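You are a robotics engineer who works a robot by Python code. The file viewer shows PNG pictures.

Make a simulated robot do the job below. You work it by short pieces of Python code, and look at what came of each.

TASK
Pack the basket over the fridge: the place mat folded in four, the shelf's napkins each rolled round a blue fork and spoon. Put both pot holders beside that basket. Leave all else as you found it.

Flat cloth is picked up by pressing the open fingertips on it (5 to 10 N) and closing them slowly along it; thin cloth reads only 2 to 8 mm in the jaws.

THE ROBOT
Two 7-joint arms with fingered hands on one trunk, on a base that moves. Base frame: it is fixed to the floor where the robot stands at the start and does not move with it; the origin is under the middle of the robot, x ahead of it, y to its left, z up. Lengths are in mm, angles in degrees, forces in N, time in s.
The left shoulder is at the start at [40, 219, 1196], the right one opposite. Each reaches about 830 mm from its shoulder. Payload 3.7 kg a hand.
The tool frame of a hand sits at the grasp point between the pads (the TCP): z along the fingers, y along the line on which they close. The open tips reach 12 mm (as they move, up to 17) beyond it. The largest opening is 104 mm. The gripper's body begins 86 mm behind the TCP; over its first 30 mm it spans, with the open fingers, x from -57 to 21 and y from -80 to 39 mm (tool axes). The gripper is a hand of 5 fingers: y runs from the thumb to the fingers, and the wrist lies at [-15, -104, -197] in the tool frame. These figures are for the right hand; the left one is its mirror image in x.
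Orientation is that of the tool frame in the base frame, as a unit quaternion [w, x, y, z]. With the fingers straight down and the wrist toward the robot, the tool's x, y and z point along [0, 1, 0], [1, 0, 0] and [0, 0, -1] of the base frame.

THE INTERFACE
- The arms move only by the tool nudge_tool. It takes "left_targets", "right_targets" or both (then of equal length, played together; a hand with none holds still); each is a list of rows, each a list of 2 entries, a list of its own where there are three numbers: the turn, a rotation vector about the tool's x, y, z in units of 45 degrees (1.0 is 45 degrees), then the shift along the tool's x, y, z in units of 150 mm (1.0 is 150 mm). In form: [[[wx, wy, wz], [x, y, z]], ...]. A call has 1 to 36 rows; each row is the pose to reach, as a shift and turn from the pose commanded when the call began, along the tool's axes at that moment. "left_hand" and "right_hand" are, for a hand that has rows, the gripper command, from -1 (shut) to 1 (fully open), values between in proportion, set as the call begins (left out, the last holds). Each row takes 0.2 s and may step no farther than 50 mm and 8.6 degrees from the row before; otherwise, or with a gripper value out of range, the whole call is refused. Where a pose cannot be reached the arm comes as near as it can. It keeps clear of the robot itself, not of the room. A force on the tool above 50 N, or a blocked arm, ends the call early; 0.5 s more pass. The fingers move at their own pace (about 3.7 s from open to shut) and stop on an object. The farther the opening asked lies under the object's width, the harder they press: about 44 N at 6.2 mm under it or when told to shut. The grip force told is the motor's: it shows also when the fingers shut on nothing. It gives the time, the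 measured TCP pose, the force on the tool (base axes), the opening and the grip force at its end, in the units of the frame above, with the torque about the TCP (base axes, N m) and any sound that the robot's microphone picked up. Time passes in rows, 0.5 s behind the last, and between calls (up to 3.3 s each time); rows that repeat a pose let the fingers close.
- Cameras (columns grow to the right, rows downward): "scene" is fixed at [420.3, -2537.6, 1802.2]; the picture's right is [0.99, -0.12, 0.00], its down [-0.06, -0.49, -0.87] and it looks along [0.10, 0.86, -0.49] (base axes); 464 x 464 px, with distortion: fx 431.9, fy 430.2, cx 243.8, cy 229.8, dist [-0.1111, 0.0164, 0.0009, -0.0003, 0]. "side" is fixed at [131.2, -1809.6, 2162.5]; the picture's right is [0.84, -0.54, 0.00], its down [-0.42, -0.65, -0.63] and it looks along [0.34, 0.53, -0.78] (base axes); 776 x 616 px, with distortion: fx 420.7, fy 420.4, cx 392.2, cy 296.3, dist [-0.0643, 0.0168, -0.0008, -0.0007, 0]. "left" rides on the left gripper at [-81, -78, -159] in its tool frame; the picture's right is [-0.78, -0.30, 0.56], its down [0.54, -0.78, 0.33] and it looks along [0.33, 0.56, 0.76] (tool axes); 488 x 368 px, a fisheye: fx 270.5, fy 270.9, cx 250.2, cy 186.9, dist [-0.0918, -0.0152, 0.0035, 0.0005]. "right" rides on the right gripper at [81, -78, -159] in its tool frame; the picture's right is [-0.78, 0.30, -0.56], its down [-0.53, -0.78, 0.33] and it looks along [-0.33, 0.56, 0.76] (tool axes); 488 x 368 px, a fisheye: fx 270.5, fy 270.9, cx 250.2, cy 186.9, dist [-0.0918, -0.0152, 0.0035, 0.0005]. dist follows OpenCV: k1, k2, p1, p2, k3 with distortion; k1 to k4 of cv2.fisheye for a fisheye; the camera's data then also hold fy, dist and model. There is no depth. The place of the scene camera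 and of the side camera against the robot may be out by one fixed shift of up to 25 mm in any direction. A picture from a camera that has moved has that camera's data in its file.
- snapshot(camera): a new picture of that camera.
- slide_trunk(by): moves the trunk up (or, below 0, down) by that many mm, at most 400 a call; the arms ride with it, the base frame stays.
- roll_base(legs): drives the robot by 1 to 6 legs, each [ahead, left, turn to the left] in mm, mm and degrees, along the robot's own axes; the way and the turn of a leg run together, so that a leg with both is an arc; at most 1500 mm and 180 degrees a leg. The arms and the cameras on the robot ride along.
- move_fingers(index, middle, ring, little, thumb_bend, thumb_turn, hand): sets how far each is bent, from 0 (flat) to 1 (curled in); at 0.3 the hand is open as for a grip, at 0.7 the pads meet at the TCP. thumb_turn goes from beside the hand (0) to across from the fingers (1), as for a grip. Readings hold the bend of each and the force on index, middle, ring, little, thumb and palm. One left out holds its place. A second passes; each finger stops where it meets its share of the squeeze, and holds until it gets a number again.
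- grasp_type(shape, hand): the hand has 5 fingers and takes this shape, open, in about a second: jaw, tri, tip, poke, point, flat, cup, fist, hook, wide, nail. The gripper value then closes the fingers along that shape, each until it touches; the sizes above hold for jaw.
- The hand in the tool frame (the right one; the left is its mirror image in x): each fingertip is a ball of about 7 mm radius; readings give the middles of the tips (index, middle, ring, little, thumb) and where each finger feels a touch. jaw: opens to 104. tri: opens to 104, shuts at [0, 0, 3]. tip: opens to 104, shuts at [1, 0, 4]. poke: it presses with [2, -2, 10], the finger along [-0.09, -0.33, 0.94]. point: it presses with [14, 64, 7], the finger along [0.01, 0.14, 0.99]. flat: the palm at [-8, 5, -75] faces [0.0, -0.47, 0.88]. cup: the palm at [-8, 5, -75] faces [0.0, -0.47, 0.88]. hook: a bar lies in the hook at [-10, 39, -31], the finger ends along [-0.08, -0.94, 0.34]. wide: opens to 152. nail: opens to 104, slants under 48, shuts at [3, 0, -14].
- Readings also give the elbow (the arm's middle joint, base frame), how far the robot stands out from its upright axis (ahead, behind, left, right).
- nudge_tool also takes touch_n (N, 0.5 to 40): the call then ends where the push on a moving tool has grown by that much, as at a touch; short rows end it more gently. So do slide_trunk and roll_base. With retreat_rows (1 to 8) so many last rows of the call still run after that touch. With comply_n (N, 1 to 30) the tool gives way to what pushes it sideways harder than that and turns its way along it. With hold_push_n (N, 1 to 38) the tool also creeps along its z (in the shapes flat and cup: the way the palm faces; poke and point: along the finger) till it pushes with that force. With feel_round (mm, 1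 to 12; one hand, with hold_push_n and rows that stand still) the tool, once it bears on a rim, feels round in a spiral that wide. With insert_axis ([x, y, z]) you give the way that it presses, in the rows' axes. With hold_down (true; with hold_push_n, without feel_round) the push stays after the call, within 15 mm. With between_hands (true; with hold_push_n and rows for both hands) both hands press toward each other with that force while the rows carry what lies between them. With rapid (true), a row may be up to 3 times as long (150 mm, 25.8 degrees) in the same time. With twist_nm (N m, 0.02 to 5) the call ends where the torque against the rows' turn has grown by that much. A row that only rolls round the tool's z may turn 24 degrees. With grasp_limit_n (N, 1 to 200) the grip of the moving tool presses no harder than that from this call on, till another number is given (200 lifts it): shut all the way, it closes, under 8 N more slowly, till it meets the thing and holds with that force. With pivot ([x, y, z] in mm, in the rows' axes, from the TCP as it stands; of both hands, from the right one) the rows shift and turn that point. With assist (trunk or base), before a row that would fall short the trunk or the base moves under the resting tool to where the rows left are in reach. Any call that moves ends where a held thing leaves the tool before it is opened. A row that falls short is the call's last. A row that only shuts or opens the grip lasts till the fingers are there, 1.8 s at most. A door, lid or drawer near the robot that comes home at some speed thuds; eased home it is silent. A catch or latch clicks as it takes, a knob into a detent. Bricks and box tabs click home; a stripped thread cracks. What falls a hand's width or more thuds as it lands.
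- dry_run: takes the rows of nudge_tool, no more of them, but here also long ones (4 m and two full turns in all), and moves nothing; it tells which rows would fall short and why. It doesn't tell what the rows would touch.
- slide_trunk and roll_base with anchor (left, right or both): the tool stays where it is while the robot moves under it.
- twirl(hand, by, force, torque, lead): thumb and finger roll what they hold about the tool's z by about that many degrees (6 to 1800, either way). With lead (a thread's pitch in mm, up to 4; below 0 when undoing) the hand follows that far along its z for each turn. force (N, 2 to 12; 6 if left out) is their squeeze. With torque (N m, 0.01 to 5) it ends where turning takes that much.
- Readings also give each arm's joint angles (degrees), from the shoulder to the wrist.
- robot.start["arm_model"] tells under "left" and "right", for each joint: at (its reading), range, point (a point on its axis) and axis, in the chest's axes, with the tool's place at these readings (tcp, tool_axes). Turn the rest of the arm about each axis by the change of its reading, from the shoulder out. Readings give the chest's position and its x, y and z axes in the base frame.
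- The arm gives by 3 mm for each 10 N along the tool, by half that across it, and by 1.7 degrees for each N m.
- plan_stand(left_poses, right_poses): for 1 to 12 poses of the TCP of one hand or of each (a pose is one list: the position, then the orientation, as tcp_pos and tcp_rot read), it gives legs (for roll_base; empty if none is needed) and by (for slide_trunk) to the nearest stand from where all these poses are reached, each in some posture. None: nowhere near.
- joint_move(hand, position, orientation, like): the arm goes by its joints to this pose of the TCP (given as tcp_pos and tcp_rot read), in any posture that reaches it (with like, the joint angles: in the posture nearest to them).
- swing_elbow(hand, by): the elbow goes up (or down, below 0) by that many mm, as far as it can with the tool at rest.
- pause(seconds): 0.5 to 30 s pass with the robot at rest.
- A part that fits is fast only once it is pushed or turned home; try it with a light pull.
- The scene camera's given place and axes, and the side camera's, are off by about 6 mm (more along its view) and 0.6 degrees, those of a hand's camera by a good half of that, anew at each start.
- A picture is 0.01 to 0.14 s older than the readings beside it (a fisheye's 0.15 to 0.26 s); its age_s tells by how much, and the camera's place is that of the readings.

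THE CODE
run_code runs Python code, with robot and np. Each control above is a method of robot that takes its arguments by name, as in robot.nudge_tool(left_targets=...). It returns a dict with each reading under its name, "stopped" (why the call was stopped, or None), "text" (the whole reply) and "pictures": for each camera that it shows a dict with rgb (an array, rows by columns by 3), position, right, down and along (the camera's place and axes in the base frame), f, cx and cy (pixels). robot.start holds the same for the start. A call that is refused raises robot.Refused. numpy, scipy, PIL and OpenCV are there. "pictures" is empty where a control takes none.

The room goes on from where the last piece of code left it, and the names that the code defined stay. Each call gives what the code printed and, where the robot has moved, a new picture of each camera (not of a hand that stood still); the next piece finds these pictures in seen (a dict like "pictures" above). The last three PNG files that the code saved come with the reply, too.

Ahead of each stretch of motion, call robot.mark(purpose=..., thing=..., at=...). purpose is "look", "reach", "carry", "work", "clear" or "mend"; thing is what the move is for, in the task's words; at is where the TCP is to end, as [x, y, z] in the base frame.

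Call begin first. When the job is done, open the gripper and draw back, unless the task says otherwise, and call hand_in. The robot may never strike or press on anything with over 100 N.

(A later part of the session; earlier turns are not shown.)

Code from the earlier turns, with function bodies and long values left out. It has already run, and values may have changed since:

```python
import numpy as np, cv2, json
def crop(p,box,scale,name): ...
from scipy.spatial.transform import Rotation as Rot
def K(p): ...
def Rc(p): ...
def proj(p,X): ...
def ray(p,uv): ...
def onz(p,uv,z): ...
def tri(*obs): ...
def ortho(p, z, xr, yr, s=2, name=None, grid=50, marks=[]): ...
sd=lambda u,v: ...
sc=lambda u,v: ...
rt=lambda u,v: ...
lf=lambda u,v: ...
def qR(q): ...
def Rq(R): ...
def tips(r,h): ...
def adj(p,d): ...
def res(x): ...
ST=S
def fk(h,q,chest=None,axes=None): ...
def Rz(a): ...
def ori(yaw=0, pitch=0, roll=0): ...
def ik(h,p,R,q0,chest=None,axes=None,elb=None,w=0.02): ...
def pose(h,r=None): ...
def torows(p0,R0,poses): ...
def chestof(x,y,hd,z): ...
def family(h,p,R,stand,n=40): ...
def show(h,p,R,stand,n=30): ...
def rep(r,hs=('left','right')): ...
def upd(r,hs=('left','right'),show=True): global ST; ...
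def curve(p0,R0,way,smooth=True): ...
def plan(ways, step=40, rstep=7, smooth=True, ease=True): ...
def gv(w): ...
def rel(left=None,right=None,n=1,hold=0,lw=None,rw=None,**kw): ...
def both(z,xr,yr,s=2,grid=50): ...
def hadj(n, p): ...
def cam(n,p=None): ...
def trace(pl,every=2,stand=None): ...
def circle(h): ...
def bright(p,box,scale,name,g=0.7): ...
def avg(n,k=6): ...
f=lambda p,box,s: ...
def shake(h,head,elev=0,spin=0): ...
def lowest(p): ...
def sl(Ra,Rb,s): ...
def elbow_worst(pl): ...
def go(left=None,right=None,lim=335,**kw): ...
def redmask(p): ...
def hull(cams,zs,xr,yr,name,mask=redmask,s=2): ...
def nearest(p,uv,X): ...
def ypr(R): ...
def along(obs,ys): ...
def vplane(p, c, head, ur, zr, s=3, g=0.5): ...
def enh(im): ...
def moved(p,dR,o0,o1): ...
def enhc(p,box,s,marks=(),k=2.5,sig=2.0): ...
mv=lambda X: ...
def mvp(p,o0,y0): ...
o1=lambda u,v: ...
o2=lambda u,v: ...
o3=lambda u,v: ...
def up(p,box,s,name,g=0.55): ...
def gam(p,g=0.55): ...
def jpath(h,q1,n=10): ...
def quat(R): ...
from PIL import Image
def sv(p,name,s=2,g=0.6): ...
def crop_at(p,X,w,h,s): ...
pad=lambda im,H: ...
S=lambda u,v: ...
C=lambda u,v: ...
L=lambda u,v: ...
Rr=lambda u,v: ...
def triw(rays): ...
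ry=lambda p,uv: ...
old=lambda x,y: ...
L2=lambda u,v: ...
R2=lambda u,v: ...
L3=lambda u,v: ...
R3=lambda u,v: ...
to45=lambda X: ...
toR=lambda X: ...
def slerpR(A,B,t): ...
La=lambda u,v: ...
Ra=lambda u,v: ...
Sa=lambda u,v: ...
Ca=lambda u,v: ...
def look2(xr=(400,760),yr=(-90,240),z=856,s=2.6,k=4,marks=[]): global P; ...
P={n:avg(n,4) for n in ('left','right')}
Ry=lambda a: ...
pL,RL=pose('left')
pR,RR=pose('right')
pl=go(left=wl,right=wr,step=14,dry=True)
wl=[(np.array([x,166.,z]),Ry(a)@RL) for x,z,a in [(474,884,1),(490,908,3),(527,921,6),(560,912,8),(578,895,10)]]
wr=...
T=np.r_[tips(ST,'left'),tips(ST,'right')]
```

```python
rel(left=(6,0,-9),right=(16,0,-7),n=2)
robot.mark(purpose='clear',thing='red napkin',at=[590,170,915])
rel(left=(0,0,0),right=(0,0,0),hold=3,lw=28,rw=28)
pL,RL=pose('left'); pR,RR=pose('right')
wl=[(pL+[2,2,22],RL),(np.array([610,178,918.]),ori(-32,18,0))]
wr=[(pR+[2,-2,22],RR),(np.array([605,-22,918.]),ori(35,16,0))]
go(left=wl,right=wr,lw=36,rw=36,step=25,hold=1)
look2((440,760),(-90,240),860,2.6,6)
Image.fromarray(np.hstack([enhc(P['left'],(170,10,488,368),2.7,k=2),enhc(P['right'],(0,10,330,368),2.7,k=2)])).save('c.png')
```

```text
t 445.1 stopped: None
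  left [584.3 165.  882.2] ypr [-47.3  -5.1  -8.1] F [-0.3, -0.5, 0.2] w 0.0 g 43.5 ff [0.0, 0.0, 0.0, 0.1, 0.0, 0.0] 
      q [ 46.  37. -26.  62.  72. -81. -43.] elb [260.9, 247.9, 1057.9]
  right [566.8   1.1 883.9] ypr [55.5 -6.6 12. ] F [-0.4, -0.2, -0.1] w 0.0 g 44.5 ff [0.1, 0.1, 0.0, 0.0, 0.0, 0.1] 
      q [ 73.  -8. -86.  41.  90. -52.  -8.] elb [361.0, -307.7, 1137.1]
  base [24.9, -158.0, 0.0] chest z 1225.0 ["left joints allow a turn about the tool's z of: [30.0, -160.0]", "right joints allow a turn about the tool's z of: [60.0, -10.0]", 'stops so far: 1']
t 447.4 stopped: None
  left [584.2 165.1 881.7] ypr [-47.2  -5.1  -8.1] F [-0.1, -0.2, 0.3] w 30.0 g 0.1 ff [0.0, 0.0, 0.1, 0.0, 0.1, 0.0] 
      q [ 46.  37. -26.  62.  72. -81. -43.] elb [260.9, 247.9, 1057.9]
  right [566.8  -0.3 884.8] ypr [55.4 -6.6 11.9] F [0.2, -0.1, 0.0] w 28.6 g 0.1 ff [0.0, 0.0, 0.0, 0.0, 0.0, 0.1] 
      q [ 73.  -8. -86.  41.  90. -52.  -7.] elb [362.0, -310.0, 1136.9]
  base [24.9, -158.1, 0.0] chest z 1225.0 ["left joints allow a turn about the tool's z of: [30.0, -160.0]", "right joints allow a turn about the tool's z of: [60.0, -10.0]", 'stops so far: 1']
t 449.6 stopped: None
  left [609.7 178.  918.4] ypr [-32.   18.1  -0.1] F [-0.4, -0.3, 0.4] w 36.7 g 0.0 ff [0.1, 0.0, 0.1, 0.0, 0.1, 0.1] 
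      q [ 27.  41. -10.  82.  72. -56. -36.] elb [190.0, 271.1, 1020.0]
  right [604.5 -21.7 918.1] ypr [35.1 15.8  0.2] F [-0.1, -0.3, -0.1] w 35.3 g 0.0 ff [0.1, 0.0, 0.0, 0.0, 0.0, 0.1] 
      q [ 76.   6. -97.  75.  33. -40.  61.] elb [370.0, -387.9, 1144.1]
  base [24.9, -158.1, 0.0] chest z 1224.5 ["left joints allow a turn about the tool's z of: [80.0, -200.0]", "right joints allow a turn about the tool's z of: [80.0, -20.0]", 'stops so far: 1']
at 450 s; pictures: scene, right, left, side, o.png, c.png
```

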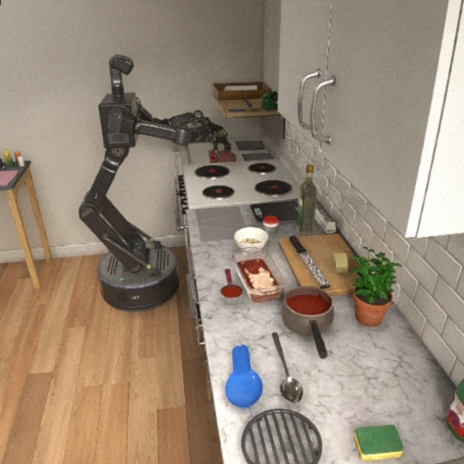

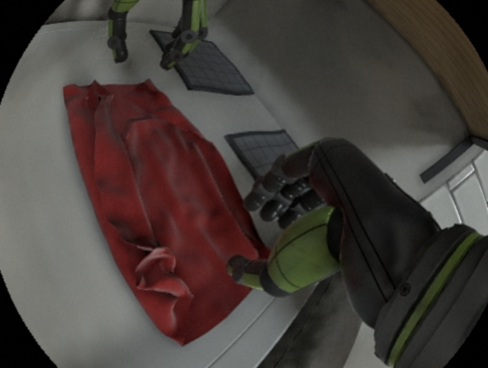

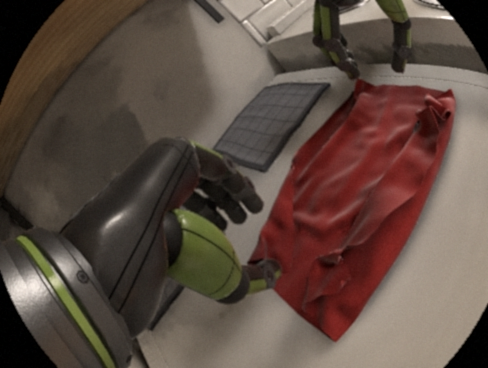

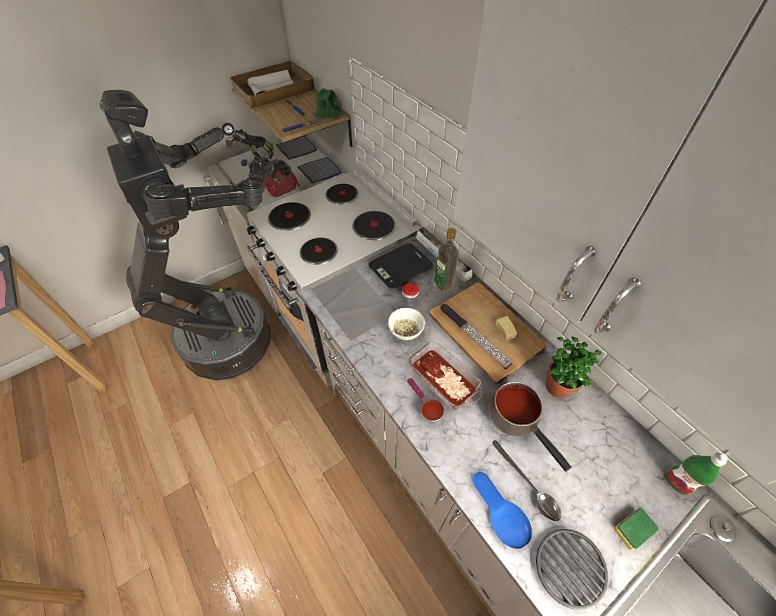

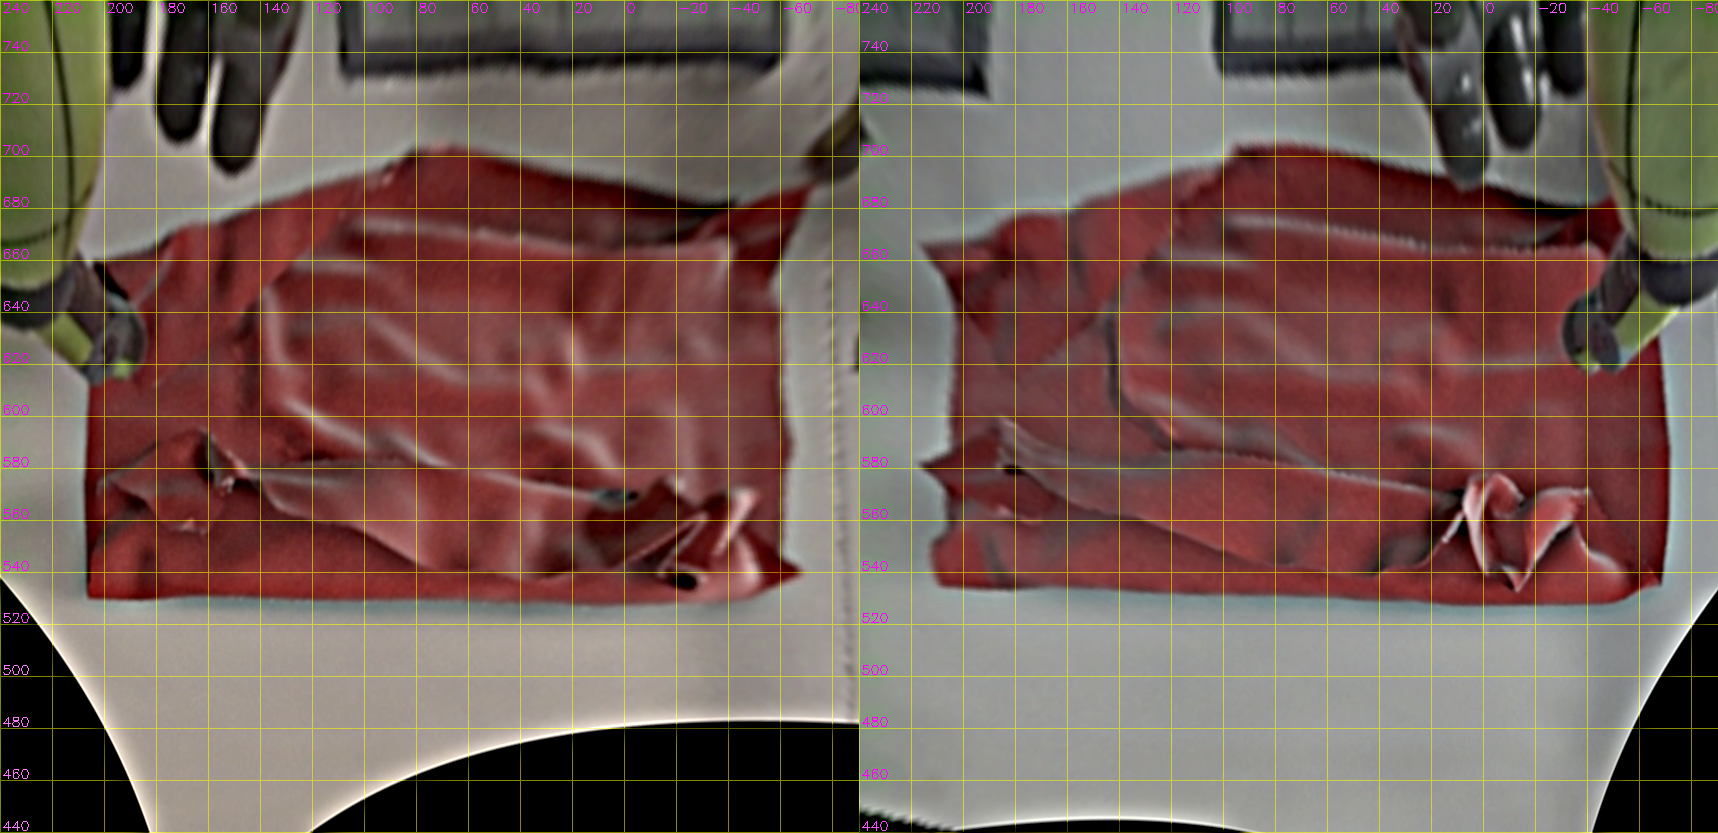

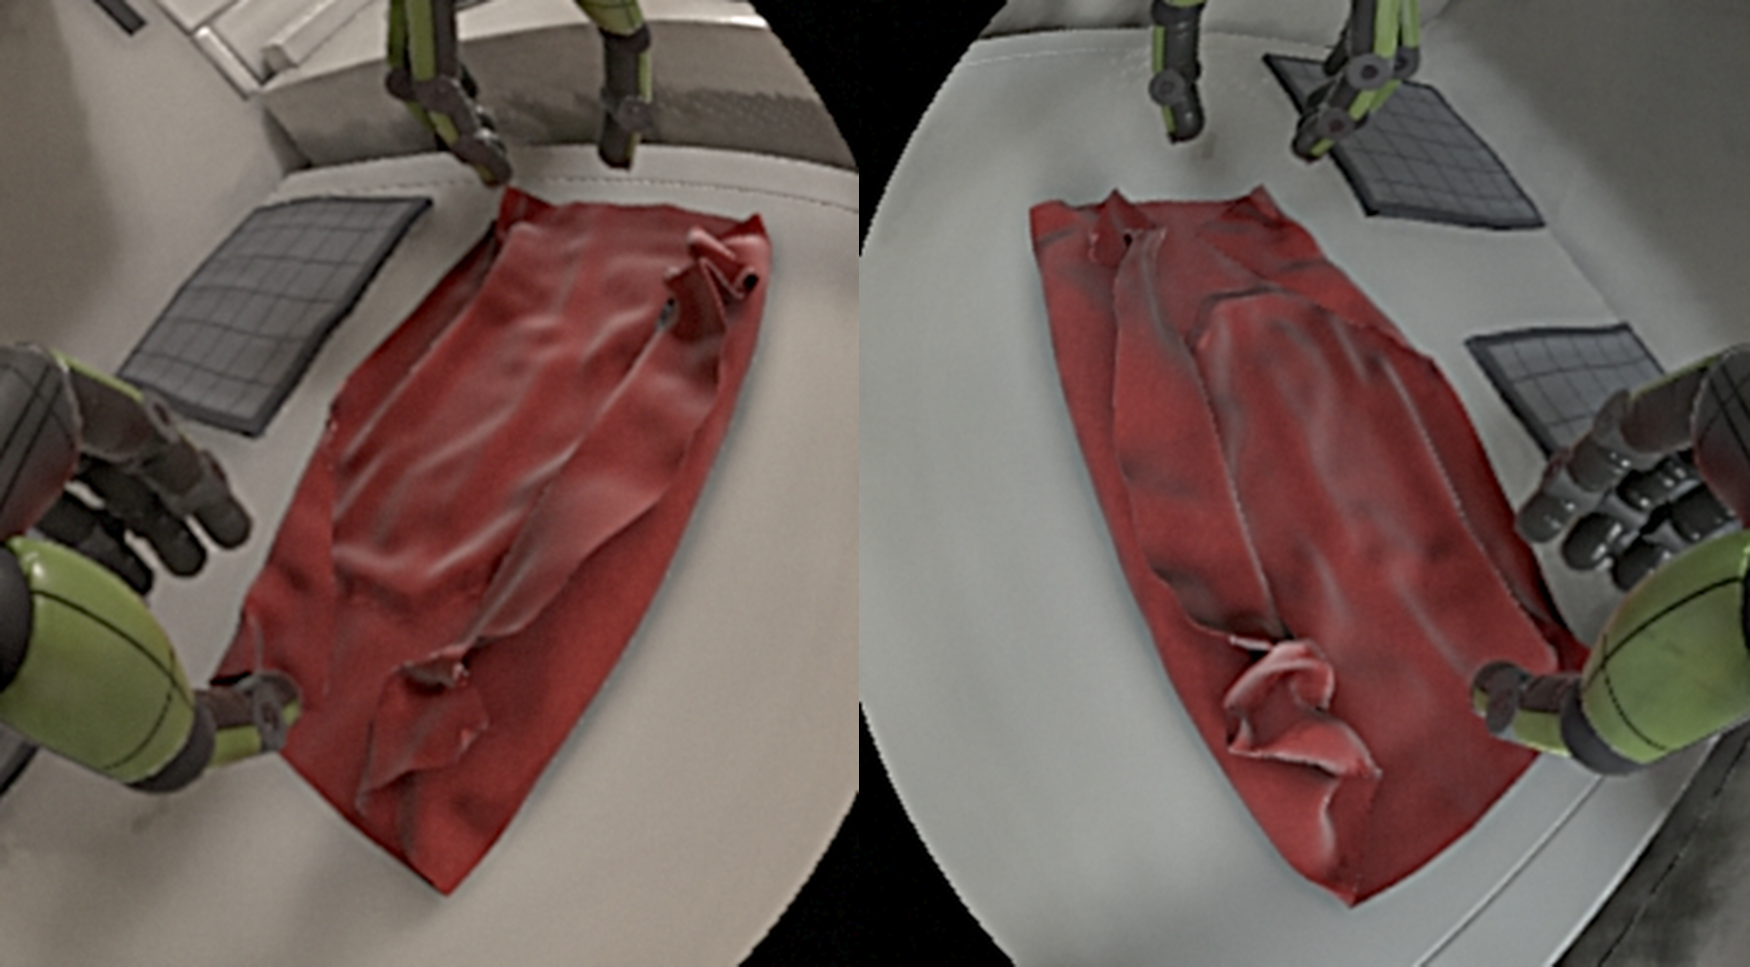

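```python
P={n:avg(n,10) for n in ('left','right','side','scene')}
print(P['left']['position'],P['right']['position'])
ims=[]
for z in (865,880,895):
    a=ortho(gam(P['left'],0.7),z,(505,610),(-80,230),3,grid=20); b=ortho(gam(P['right'],0.7),z,(505,610),(-80,230),3,grid=20)
    ims.append(np.hstack([enh(a),enh(b)]))
Image.fromarray(np.vstack(ims)).save('o.png')
Image.fromarray(enhc(P['left'],(280,70,470,350),4,k=2.5)).save('l.png'); Image.fromarray(enhc(P['right'],(50,70,240,350),4,k=2.5)).save('r.png')
```

```text
[ 461.7  174.9 1044.7] [ 461.1  -24.3 1049.2]
at 450 s; pictures: o.png, l.png, r.png
```

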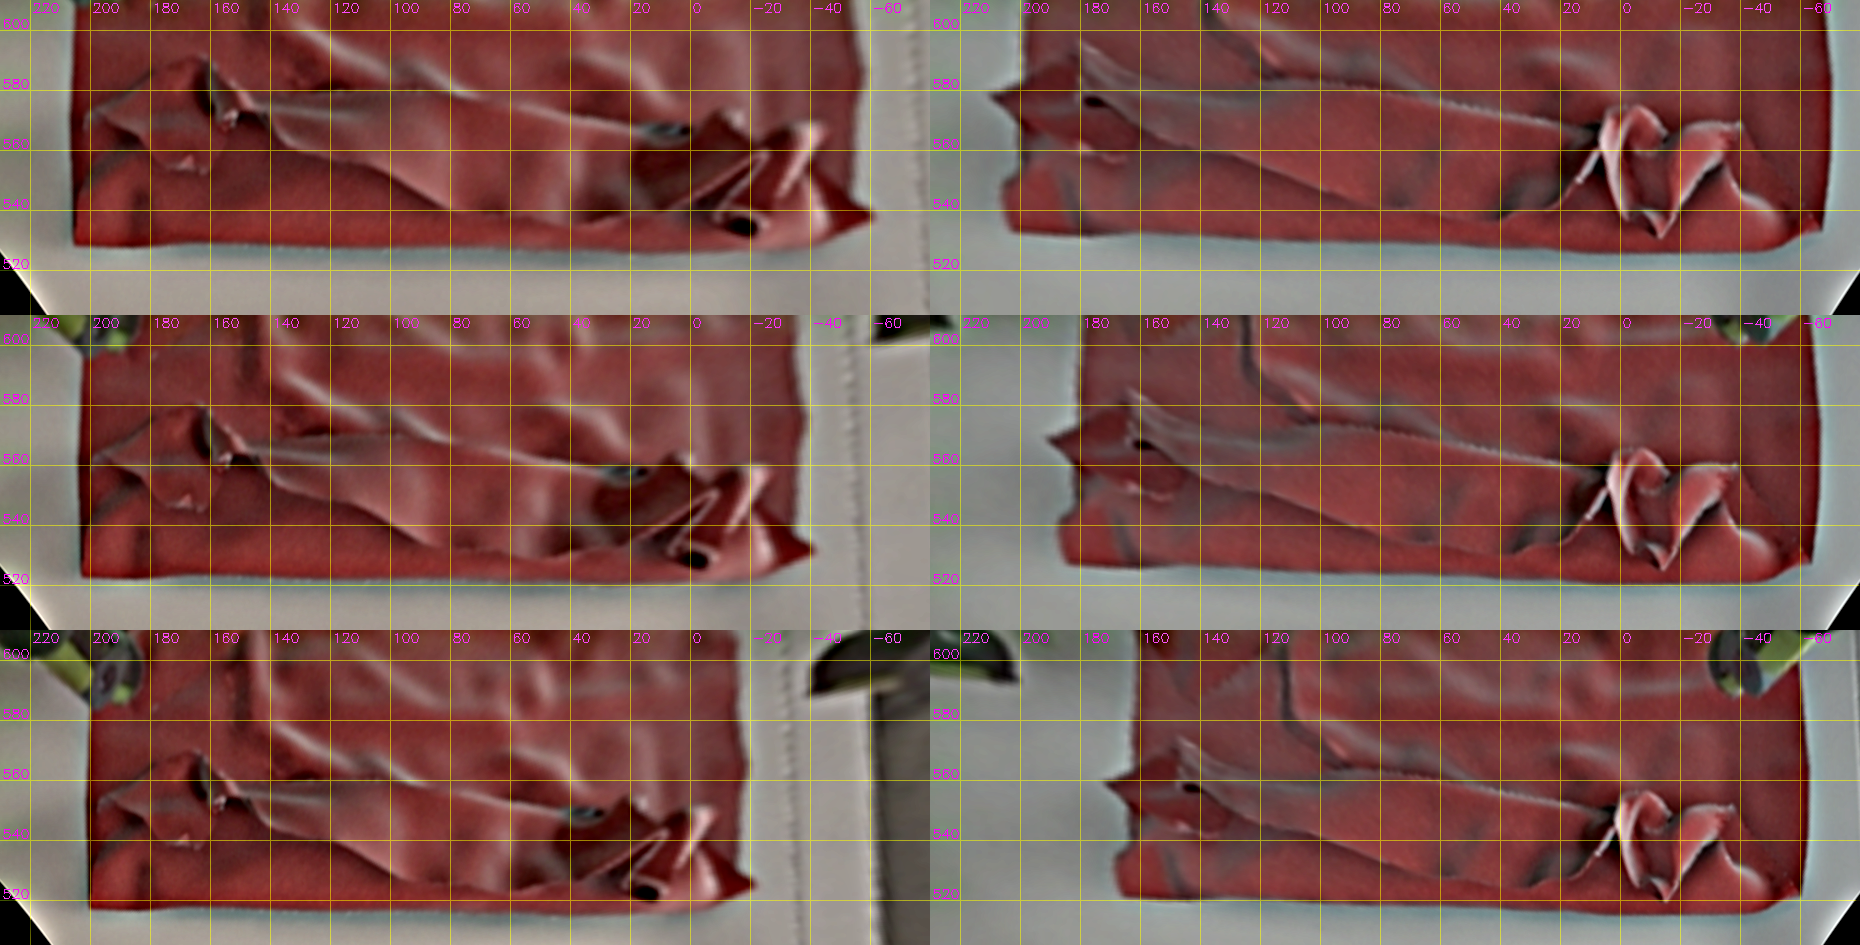

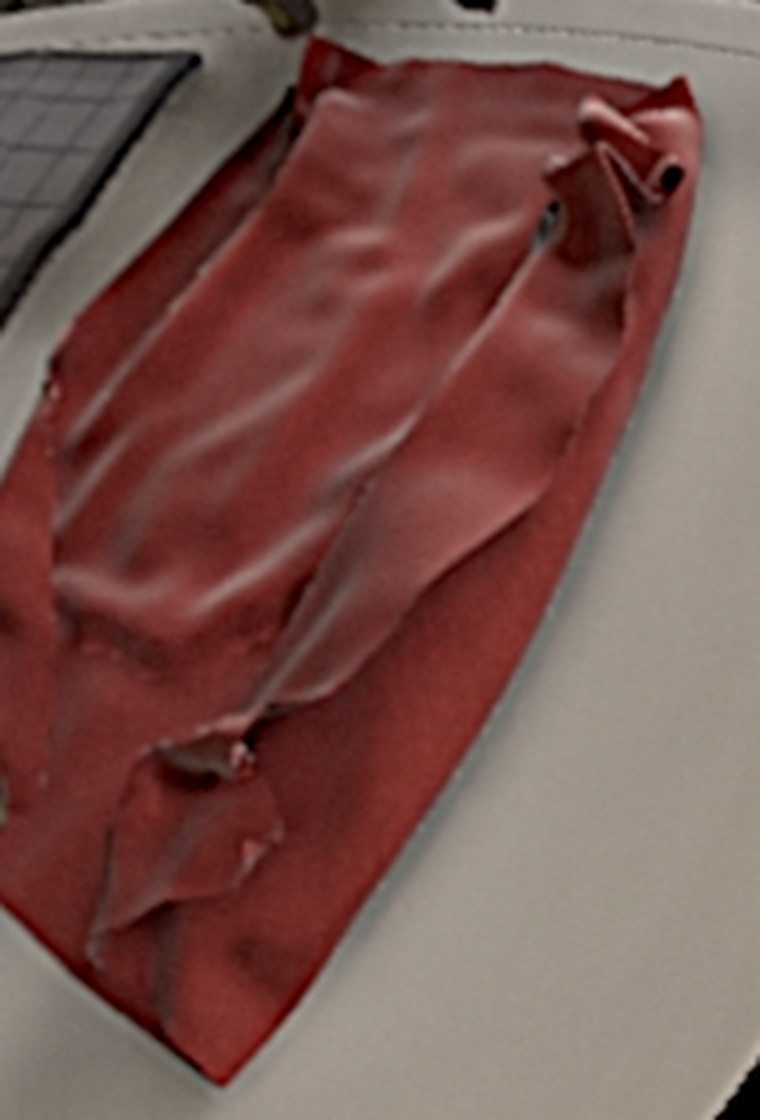

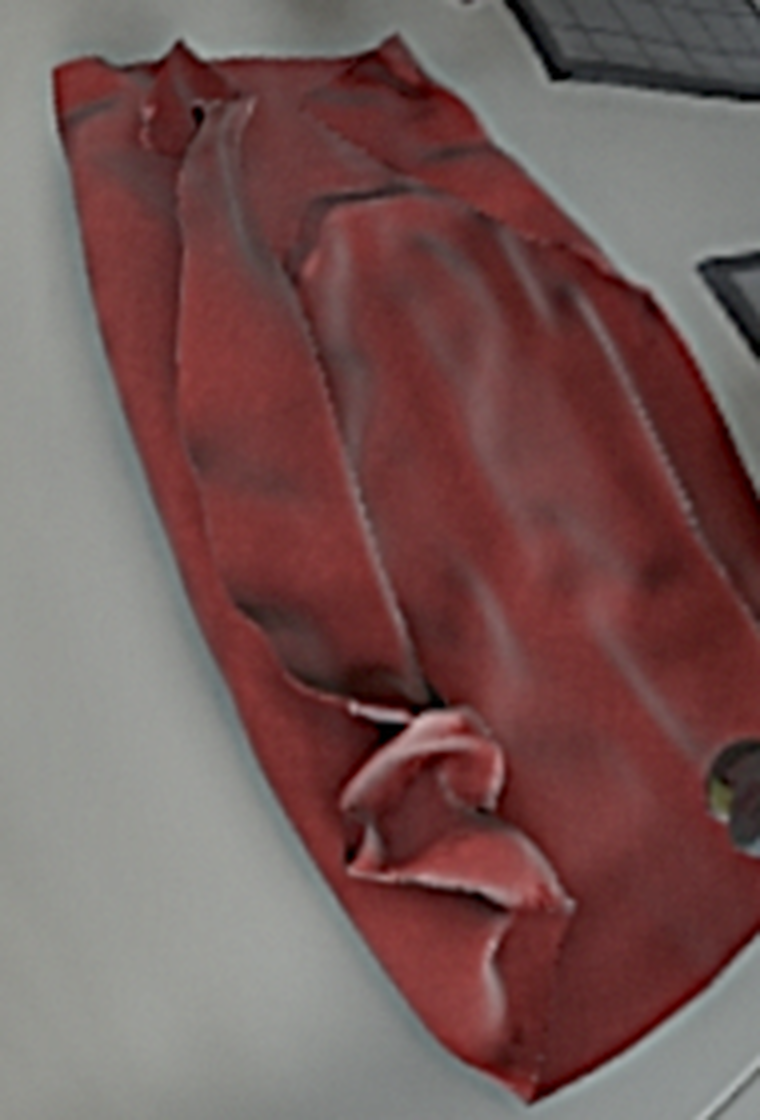

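```python
RL=ori(-20,20,0); off=np.array([0,-25,2.5])
at=lambda x,y,z:(np.array([x,y,z],float)-RL@off,RL)
wl=[at(560,140,905),at(536,82,888)]
wr=[(np.array([635,-35,916.]),ori(33,18,4)),(np.array([655,-48,912.]),ori(30,20,8))]
pl=plan({'left':wl+[at(536,82,874),at(606,82,863)],'right':wr+[wr[-1]]*2})
print([int(np.linalg.norm(a+A@[-81,-78,-159]-b-B@[81,-78,-159])) for (a,A),(b,B) in zip(pl['left'],pl['right'])], elbow_worst(pl))
robot.mark(purpose='work',thing='red napkin',at=[float(v) for v in at(606,82,863)[0]])
go(left=wl,right=wr,step=30)
rel(left=(0,0,-20),n=4,touch_n=1.5)
print(tips(ST,'left'))
look2((480,720),(-80,230),870,3,4)
```

```text
[185, 161, 148, 144, 140, 121, 114] 274.5862760536574
t 451.2 stopped: None
  left [556.8  75.1 898.5] ypr [-20.2  19.8   0.2] F [0.0, -0.2, 0.0] w 36.7 g 0.0 ff [0.1, 0.1, 0.0, 0.0, 0.0, 0.0] 
      q [ 12.  33. -12. 108.  36. -53.   1.] elb [137.1, 233.2, 966.1]
  right [655.2 -48.9 911.9] ypr [27.  19.9  8.2] F [0.0, -0.2, 0.1] w 35.3 g 0.1 ff [0.0, 0.1, 0.0, 0.1, 0.0, 0.0] 
      q [ 72.   8. -92.  66.  32. -31.  62.] elb [363.0, -399.0, 1123.9]
  base [24.9, -158.0, 0.0] chest z 1224.5 ["left joints allow a turn about the tool's z of: [190.0, -80.0]", "right joints allow a turn about the tool's z of: [80.0, -20.0]", 'stops so far: 1']
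t 452.9 stopped: stopped in row 4 (left hand): the force on the tool changed by as much as was asked; the commanded pose now lies on the row's line, as far along as the tool got
  left [557.1  74.9 879.2] ypr [-20.3  19.7   0.2] F [-0.3, -0.3, 0.7] w 37.0 g 0.1 ff [0.0, 0.0, 0.1, 0.0, 0.1, 0.0] 
      q [ 11.  32. -13. 106.  35. -50.  -1.] elb [133.1, 230.2, 963.0]
  base [24.9, -158.1, 0.0] chest z 1224.5 ["left joints allow a turn about the tool's z of: [190.0, -70.0]", 'stops so far: 1', "stopped in row 4 (left hand): the force on the tool changed by as much as was asked; the commanded pose now lies on the row's line, as far along as the tool got"]
[[578.5  59.8 883.3]
 [584.   76.8 884.5]
 [589.6  93.  888.5]
 [593.6 108.2 900.5]
 [535.7  83.6 867.4]]
at 453 s; pictures: scene, right, left, side, o.png
```

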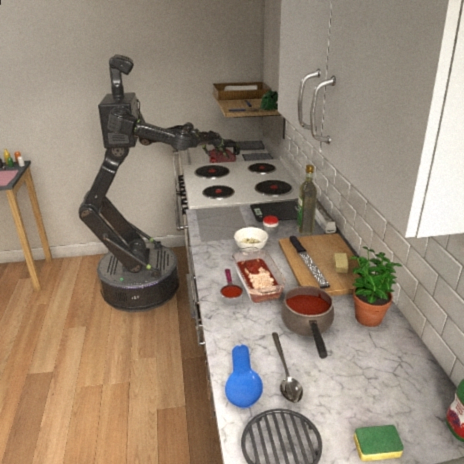

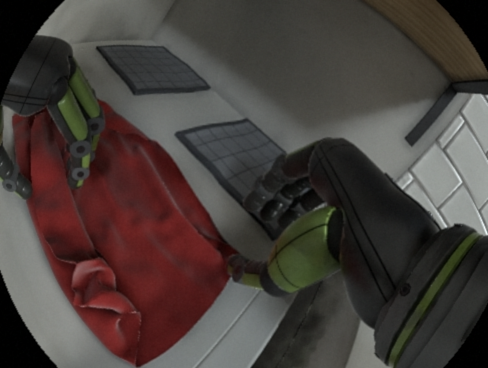

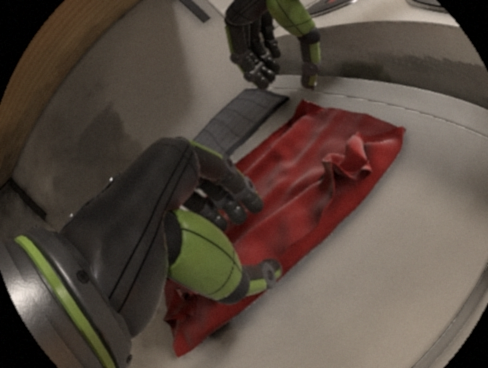

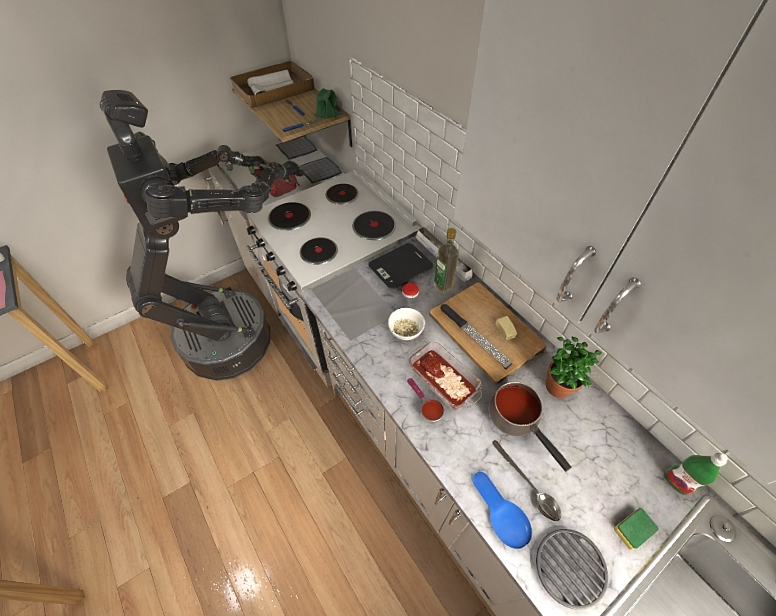

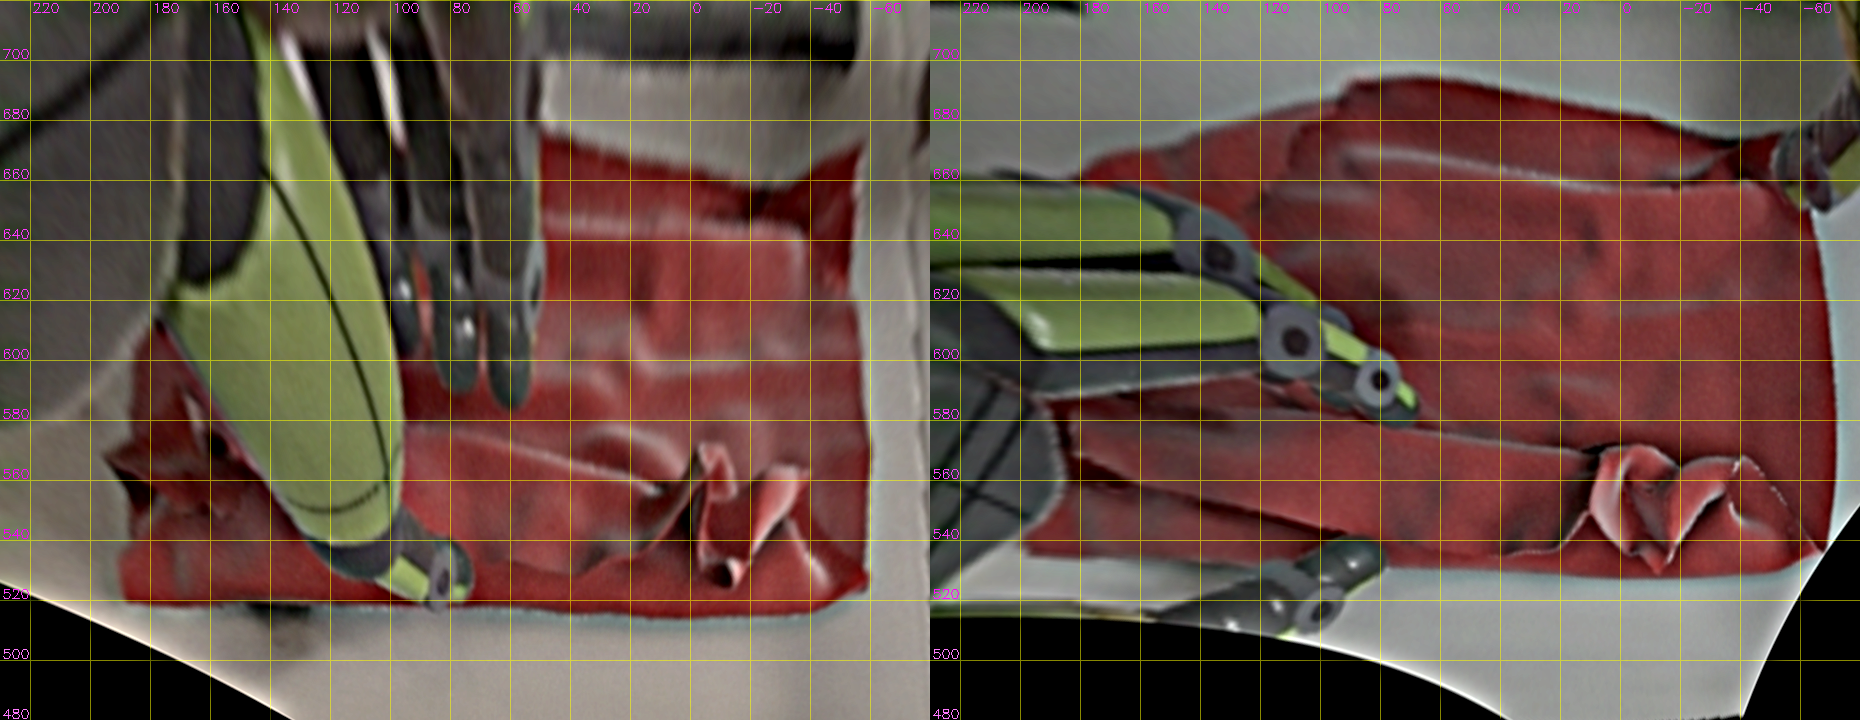

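```python
P={n:avg(n,10) for n in ('left','right')}
Image.fromarray(np.hstack([enhc(P['left'],(220,180,350,310),6,k=2.5),enhc(P['right'],(0,140,130,270),6,k=2.5)])).save('c.png')
```

```text
at 453 s; pictures: c.png
```

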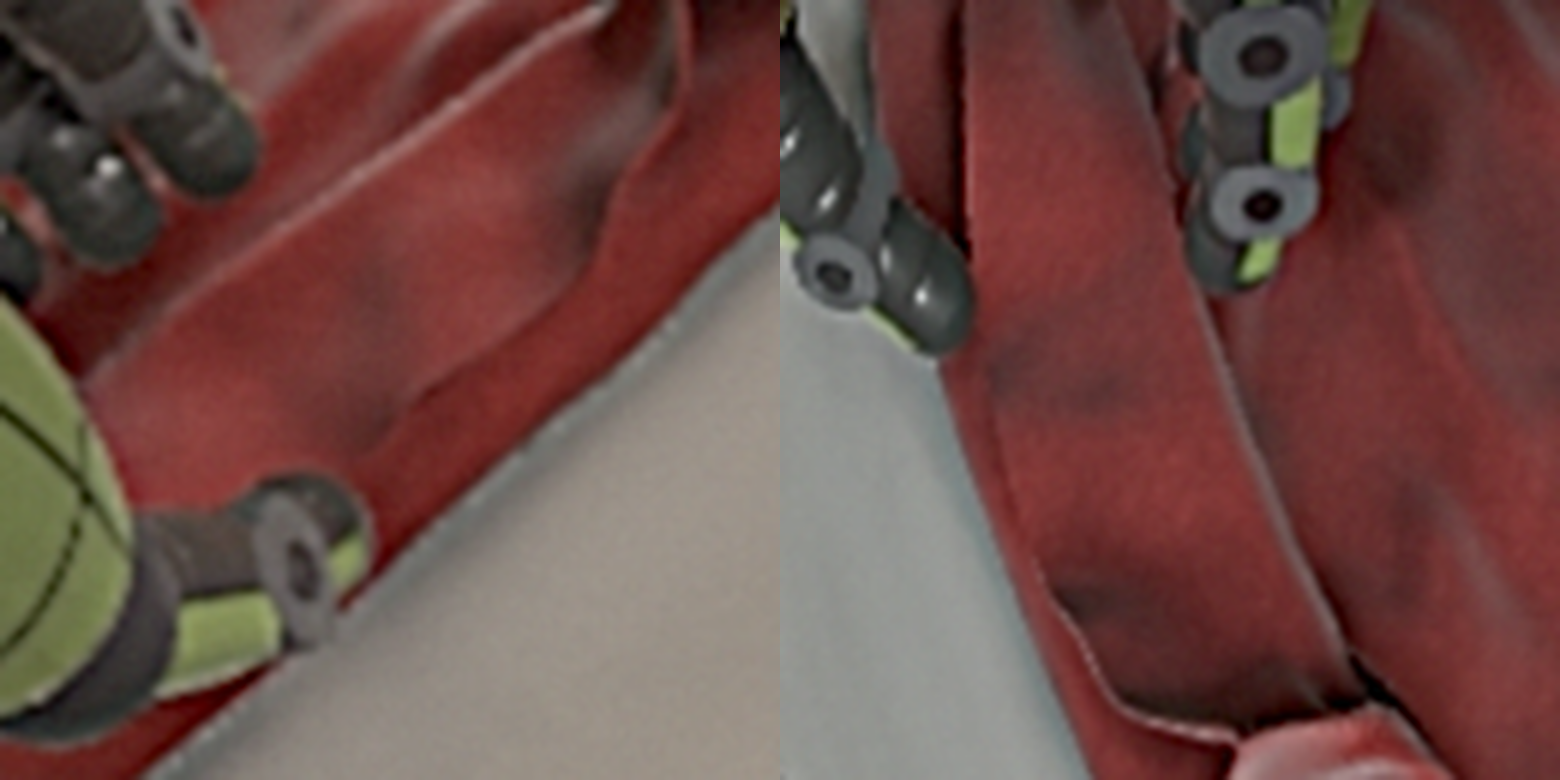

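```python
p,R0=pose('left')
go(left=[(p+[6,2,3],R0),(p+[20,4,3.5],R0),(p+[38,4,3],R0)],step=7,ease=False,touch_n=4)
print(tips(ST,'left'))
P={n:avg(n,6) for n in ('left','right')}
Image.fromarray(np.hstack([enhc(P['left'],(160,100,420,368),3.3,k=2.5),enhc(P['right'],(0,90,220,358),3.3,k=2.5)])).save('c.png')
```

```text
t 454.9 stopped: None
  left [595.1  78.6 882.1] ypr [-20.3  19.7   0.2] F [-0.3, 0.0, 0.3] w 37.0 g 0.1 ff [0.0, 0.0, 0.0, 0.1, 0.0, 0.2] 
      q [ 18.  31. -15.  98.  38. -49.  -4.] elb [165.9, 222.9, 970.0]
  base [24.9, -158.1, 0.0] chest z 1224.5 ["left joints allow a turn about the tool's z of: [180.0, -80.0]", 'stops so far: 1']
[[616.5  63.5 886.2]
 [622.   80.5 887.4]
 [627.6  96.7 891.4]
 [631.6 111.9 903.4]
 [573.7  87.3 870.3]]
at 455 s; pictures: scene, left, side, c.png
```

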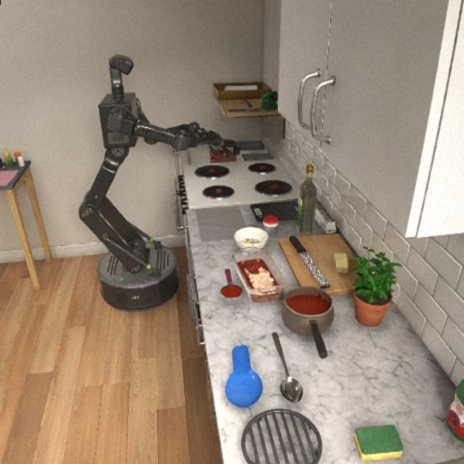

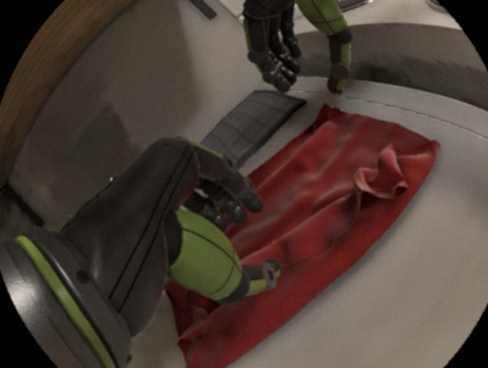

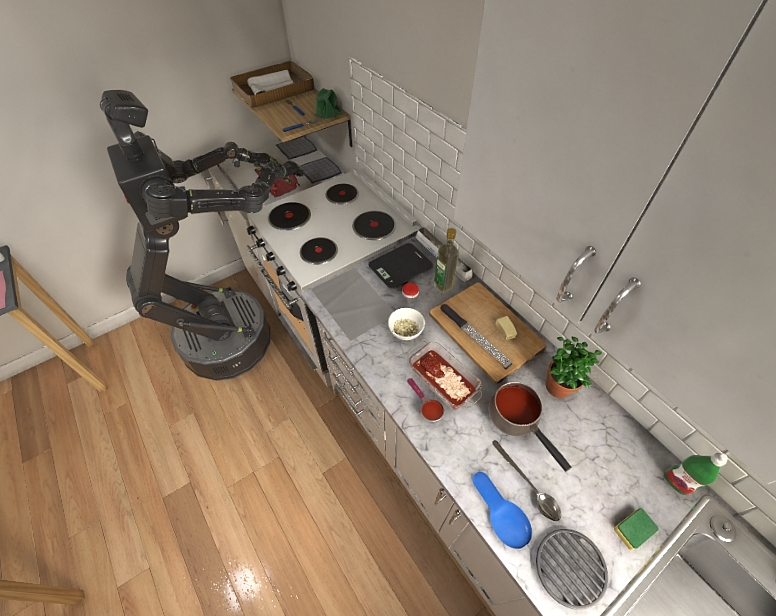

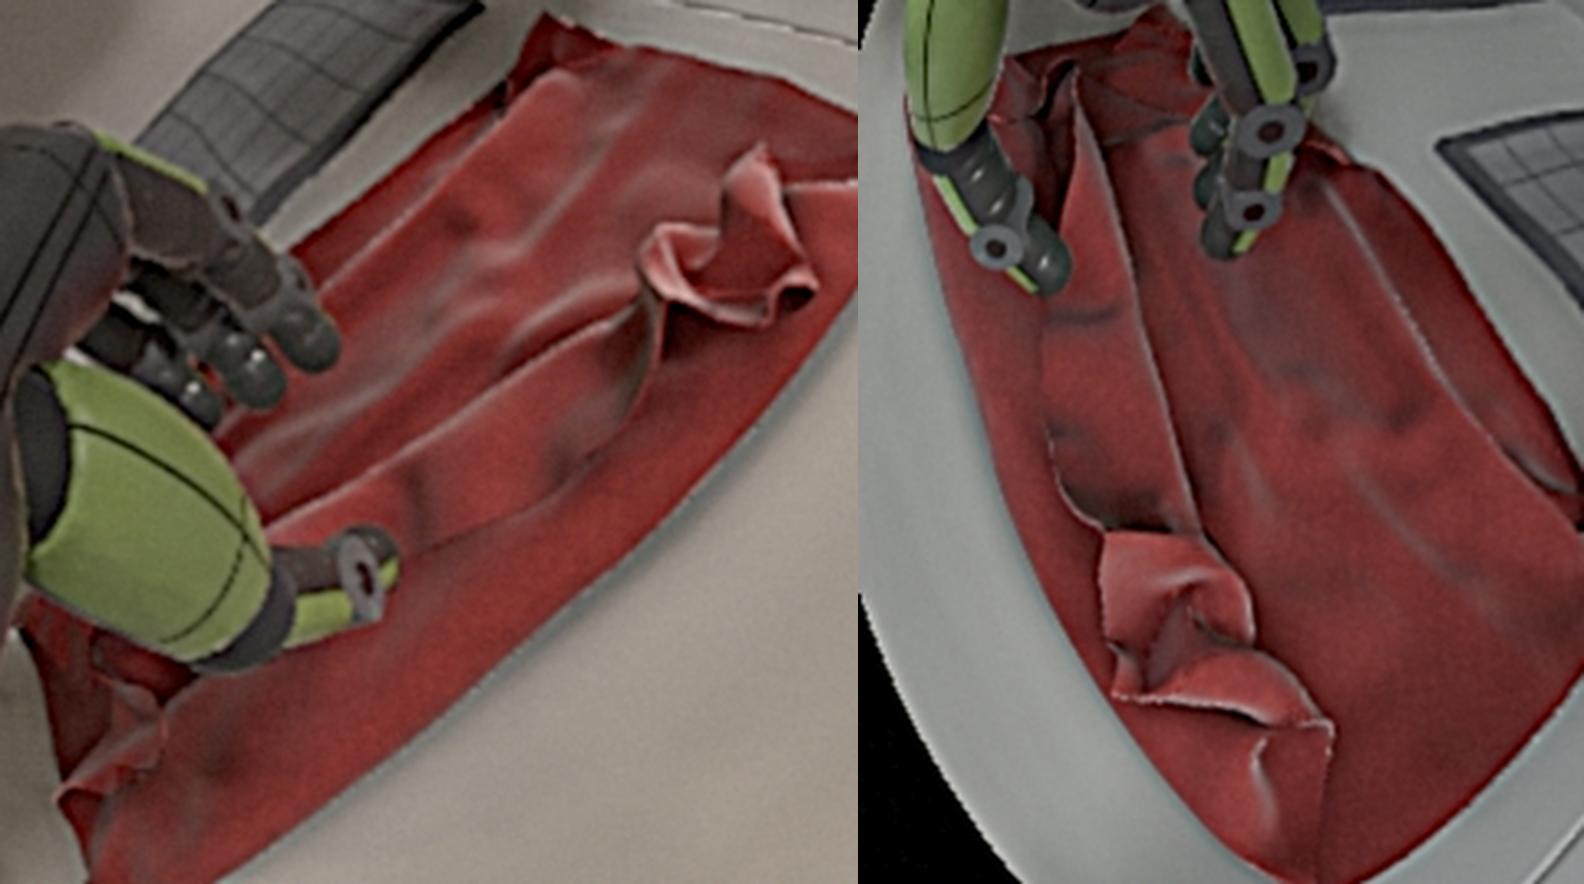

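```python
p,R0=pose('left')
go(left=[(p+[10,-1,-3],R0),(p+[24,-3,-7],R0),(p+[44,-5,-7.5],R0)],step=7,ease=False,touch_n=4)
print(tips(ST,'left'))
look2((480,720),(-80,230),862,3,6)
Image.fromarray(np.hstack([enhc(P['left'],(160,100,460,368),3.3,k=2.5),enhc(P['right'],(0,90,220,358),3.3,k=2.5)])).save('c.png')
```

```text
t 457.2 stopped: None
  left [639.6  74.  875.7] ypr [-20.3  19.7   0.2] F [0.0, -0.1, 0.5] w 35.4 g 0.1 ff [0.0, 0.0, 0.0, 0.0, 0.0, 0.0] 
      q [ 26.  28. -18.  86.  39. -47.  -8.] elb [204.0, 205.1, 978.0]
  base [24.9, -158.1, 0.0] chest z 1224.5 ["left joints allow a turn about the tool's z of: [100.0, -180.0]", 'stops so far: 1']
[[661.   58.9 879.8]
 [666.5  75.9 881. ]
 [672.1  92.1 885. ]
 [676.1 107.3 897. ]
 [617.3  82.4 863.5]]
at 457 s; pictures: scene, left, side, o.png, c.png
```

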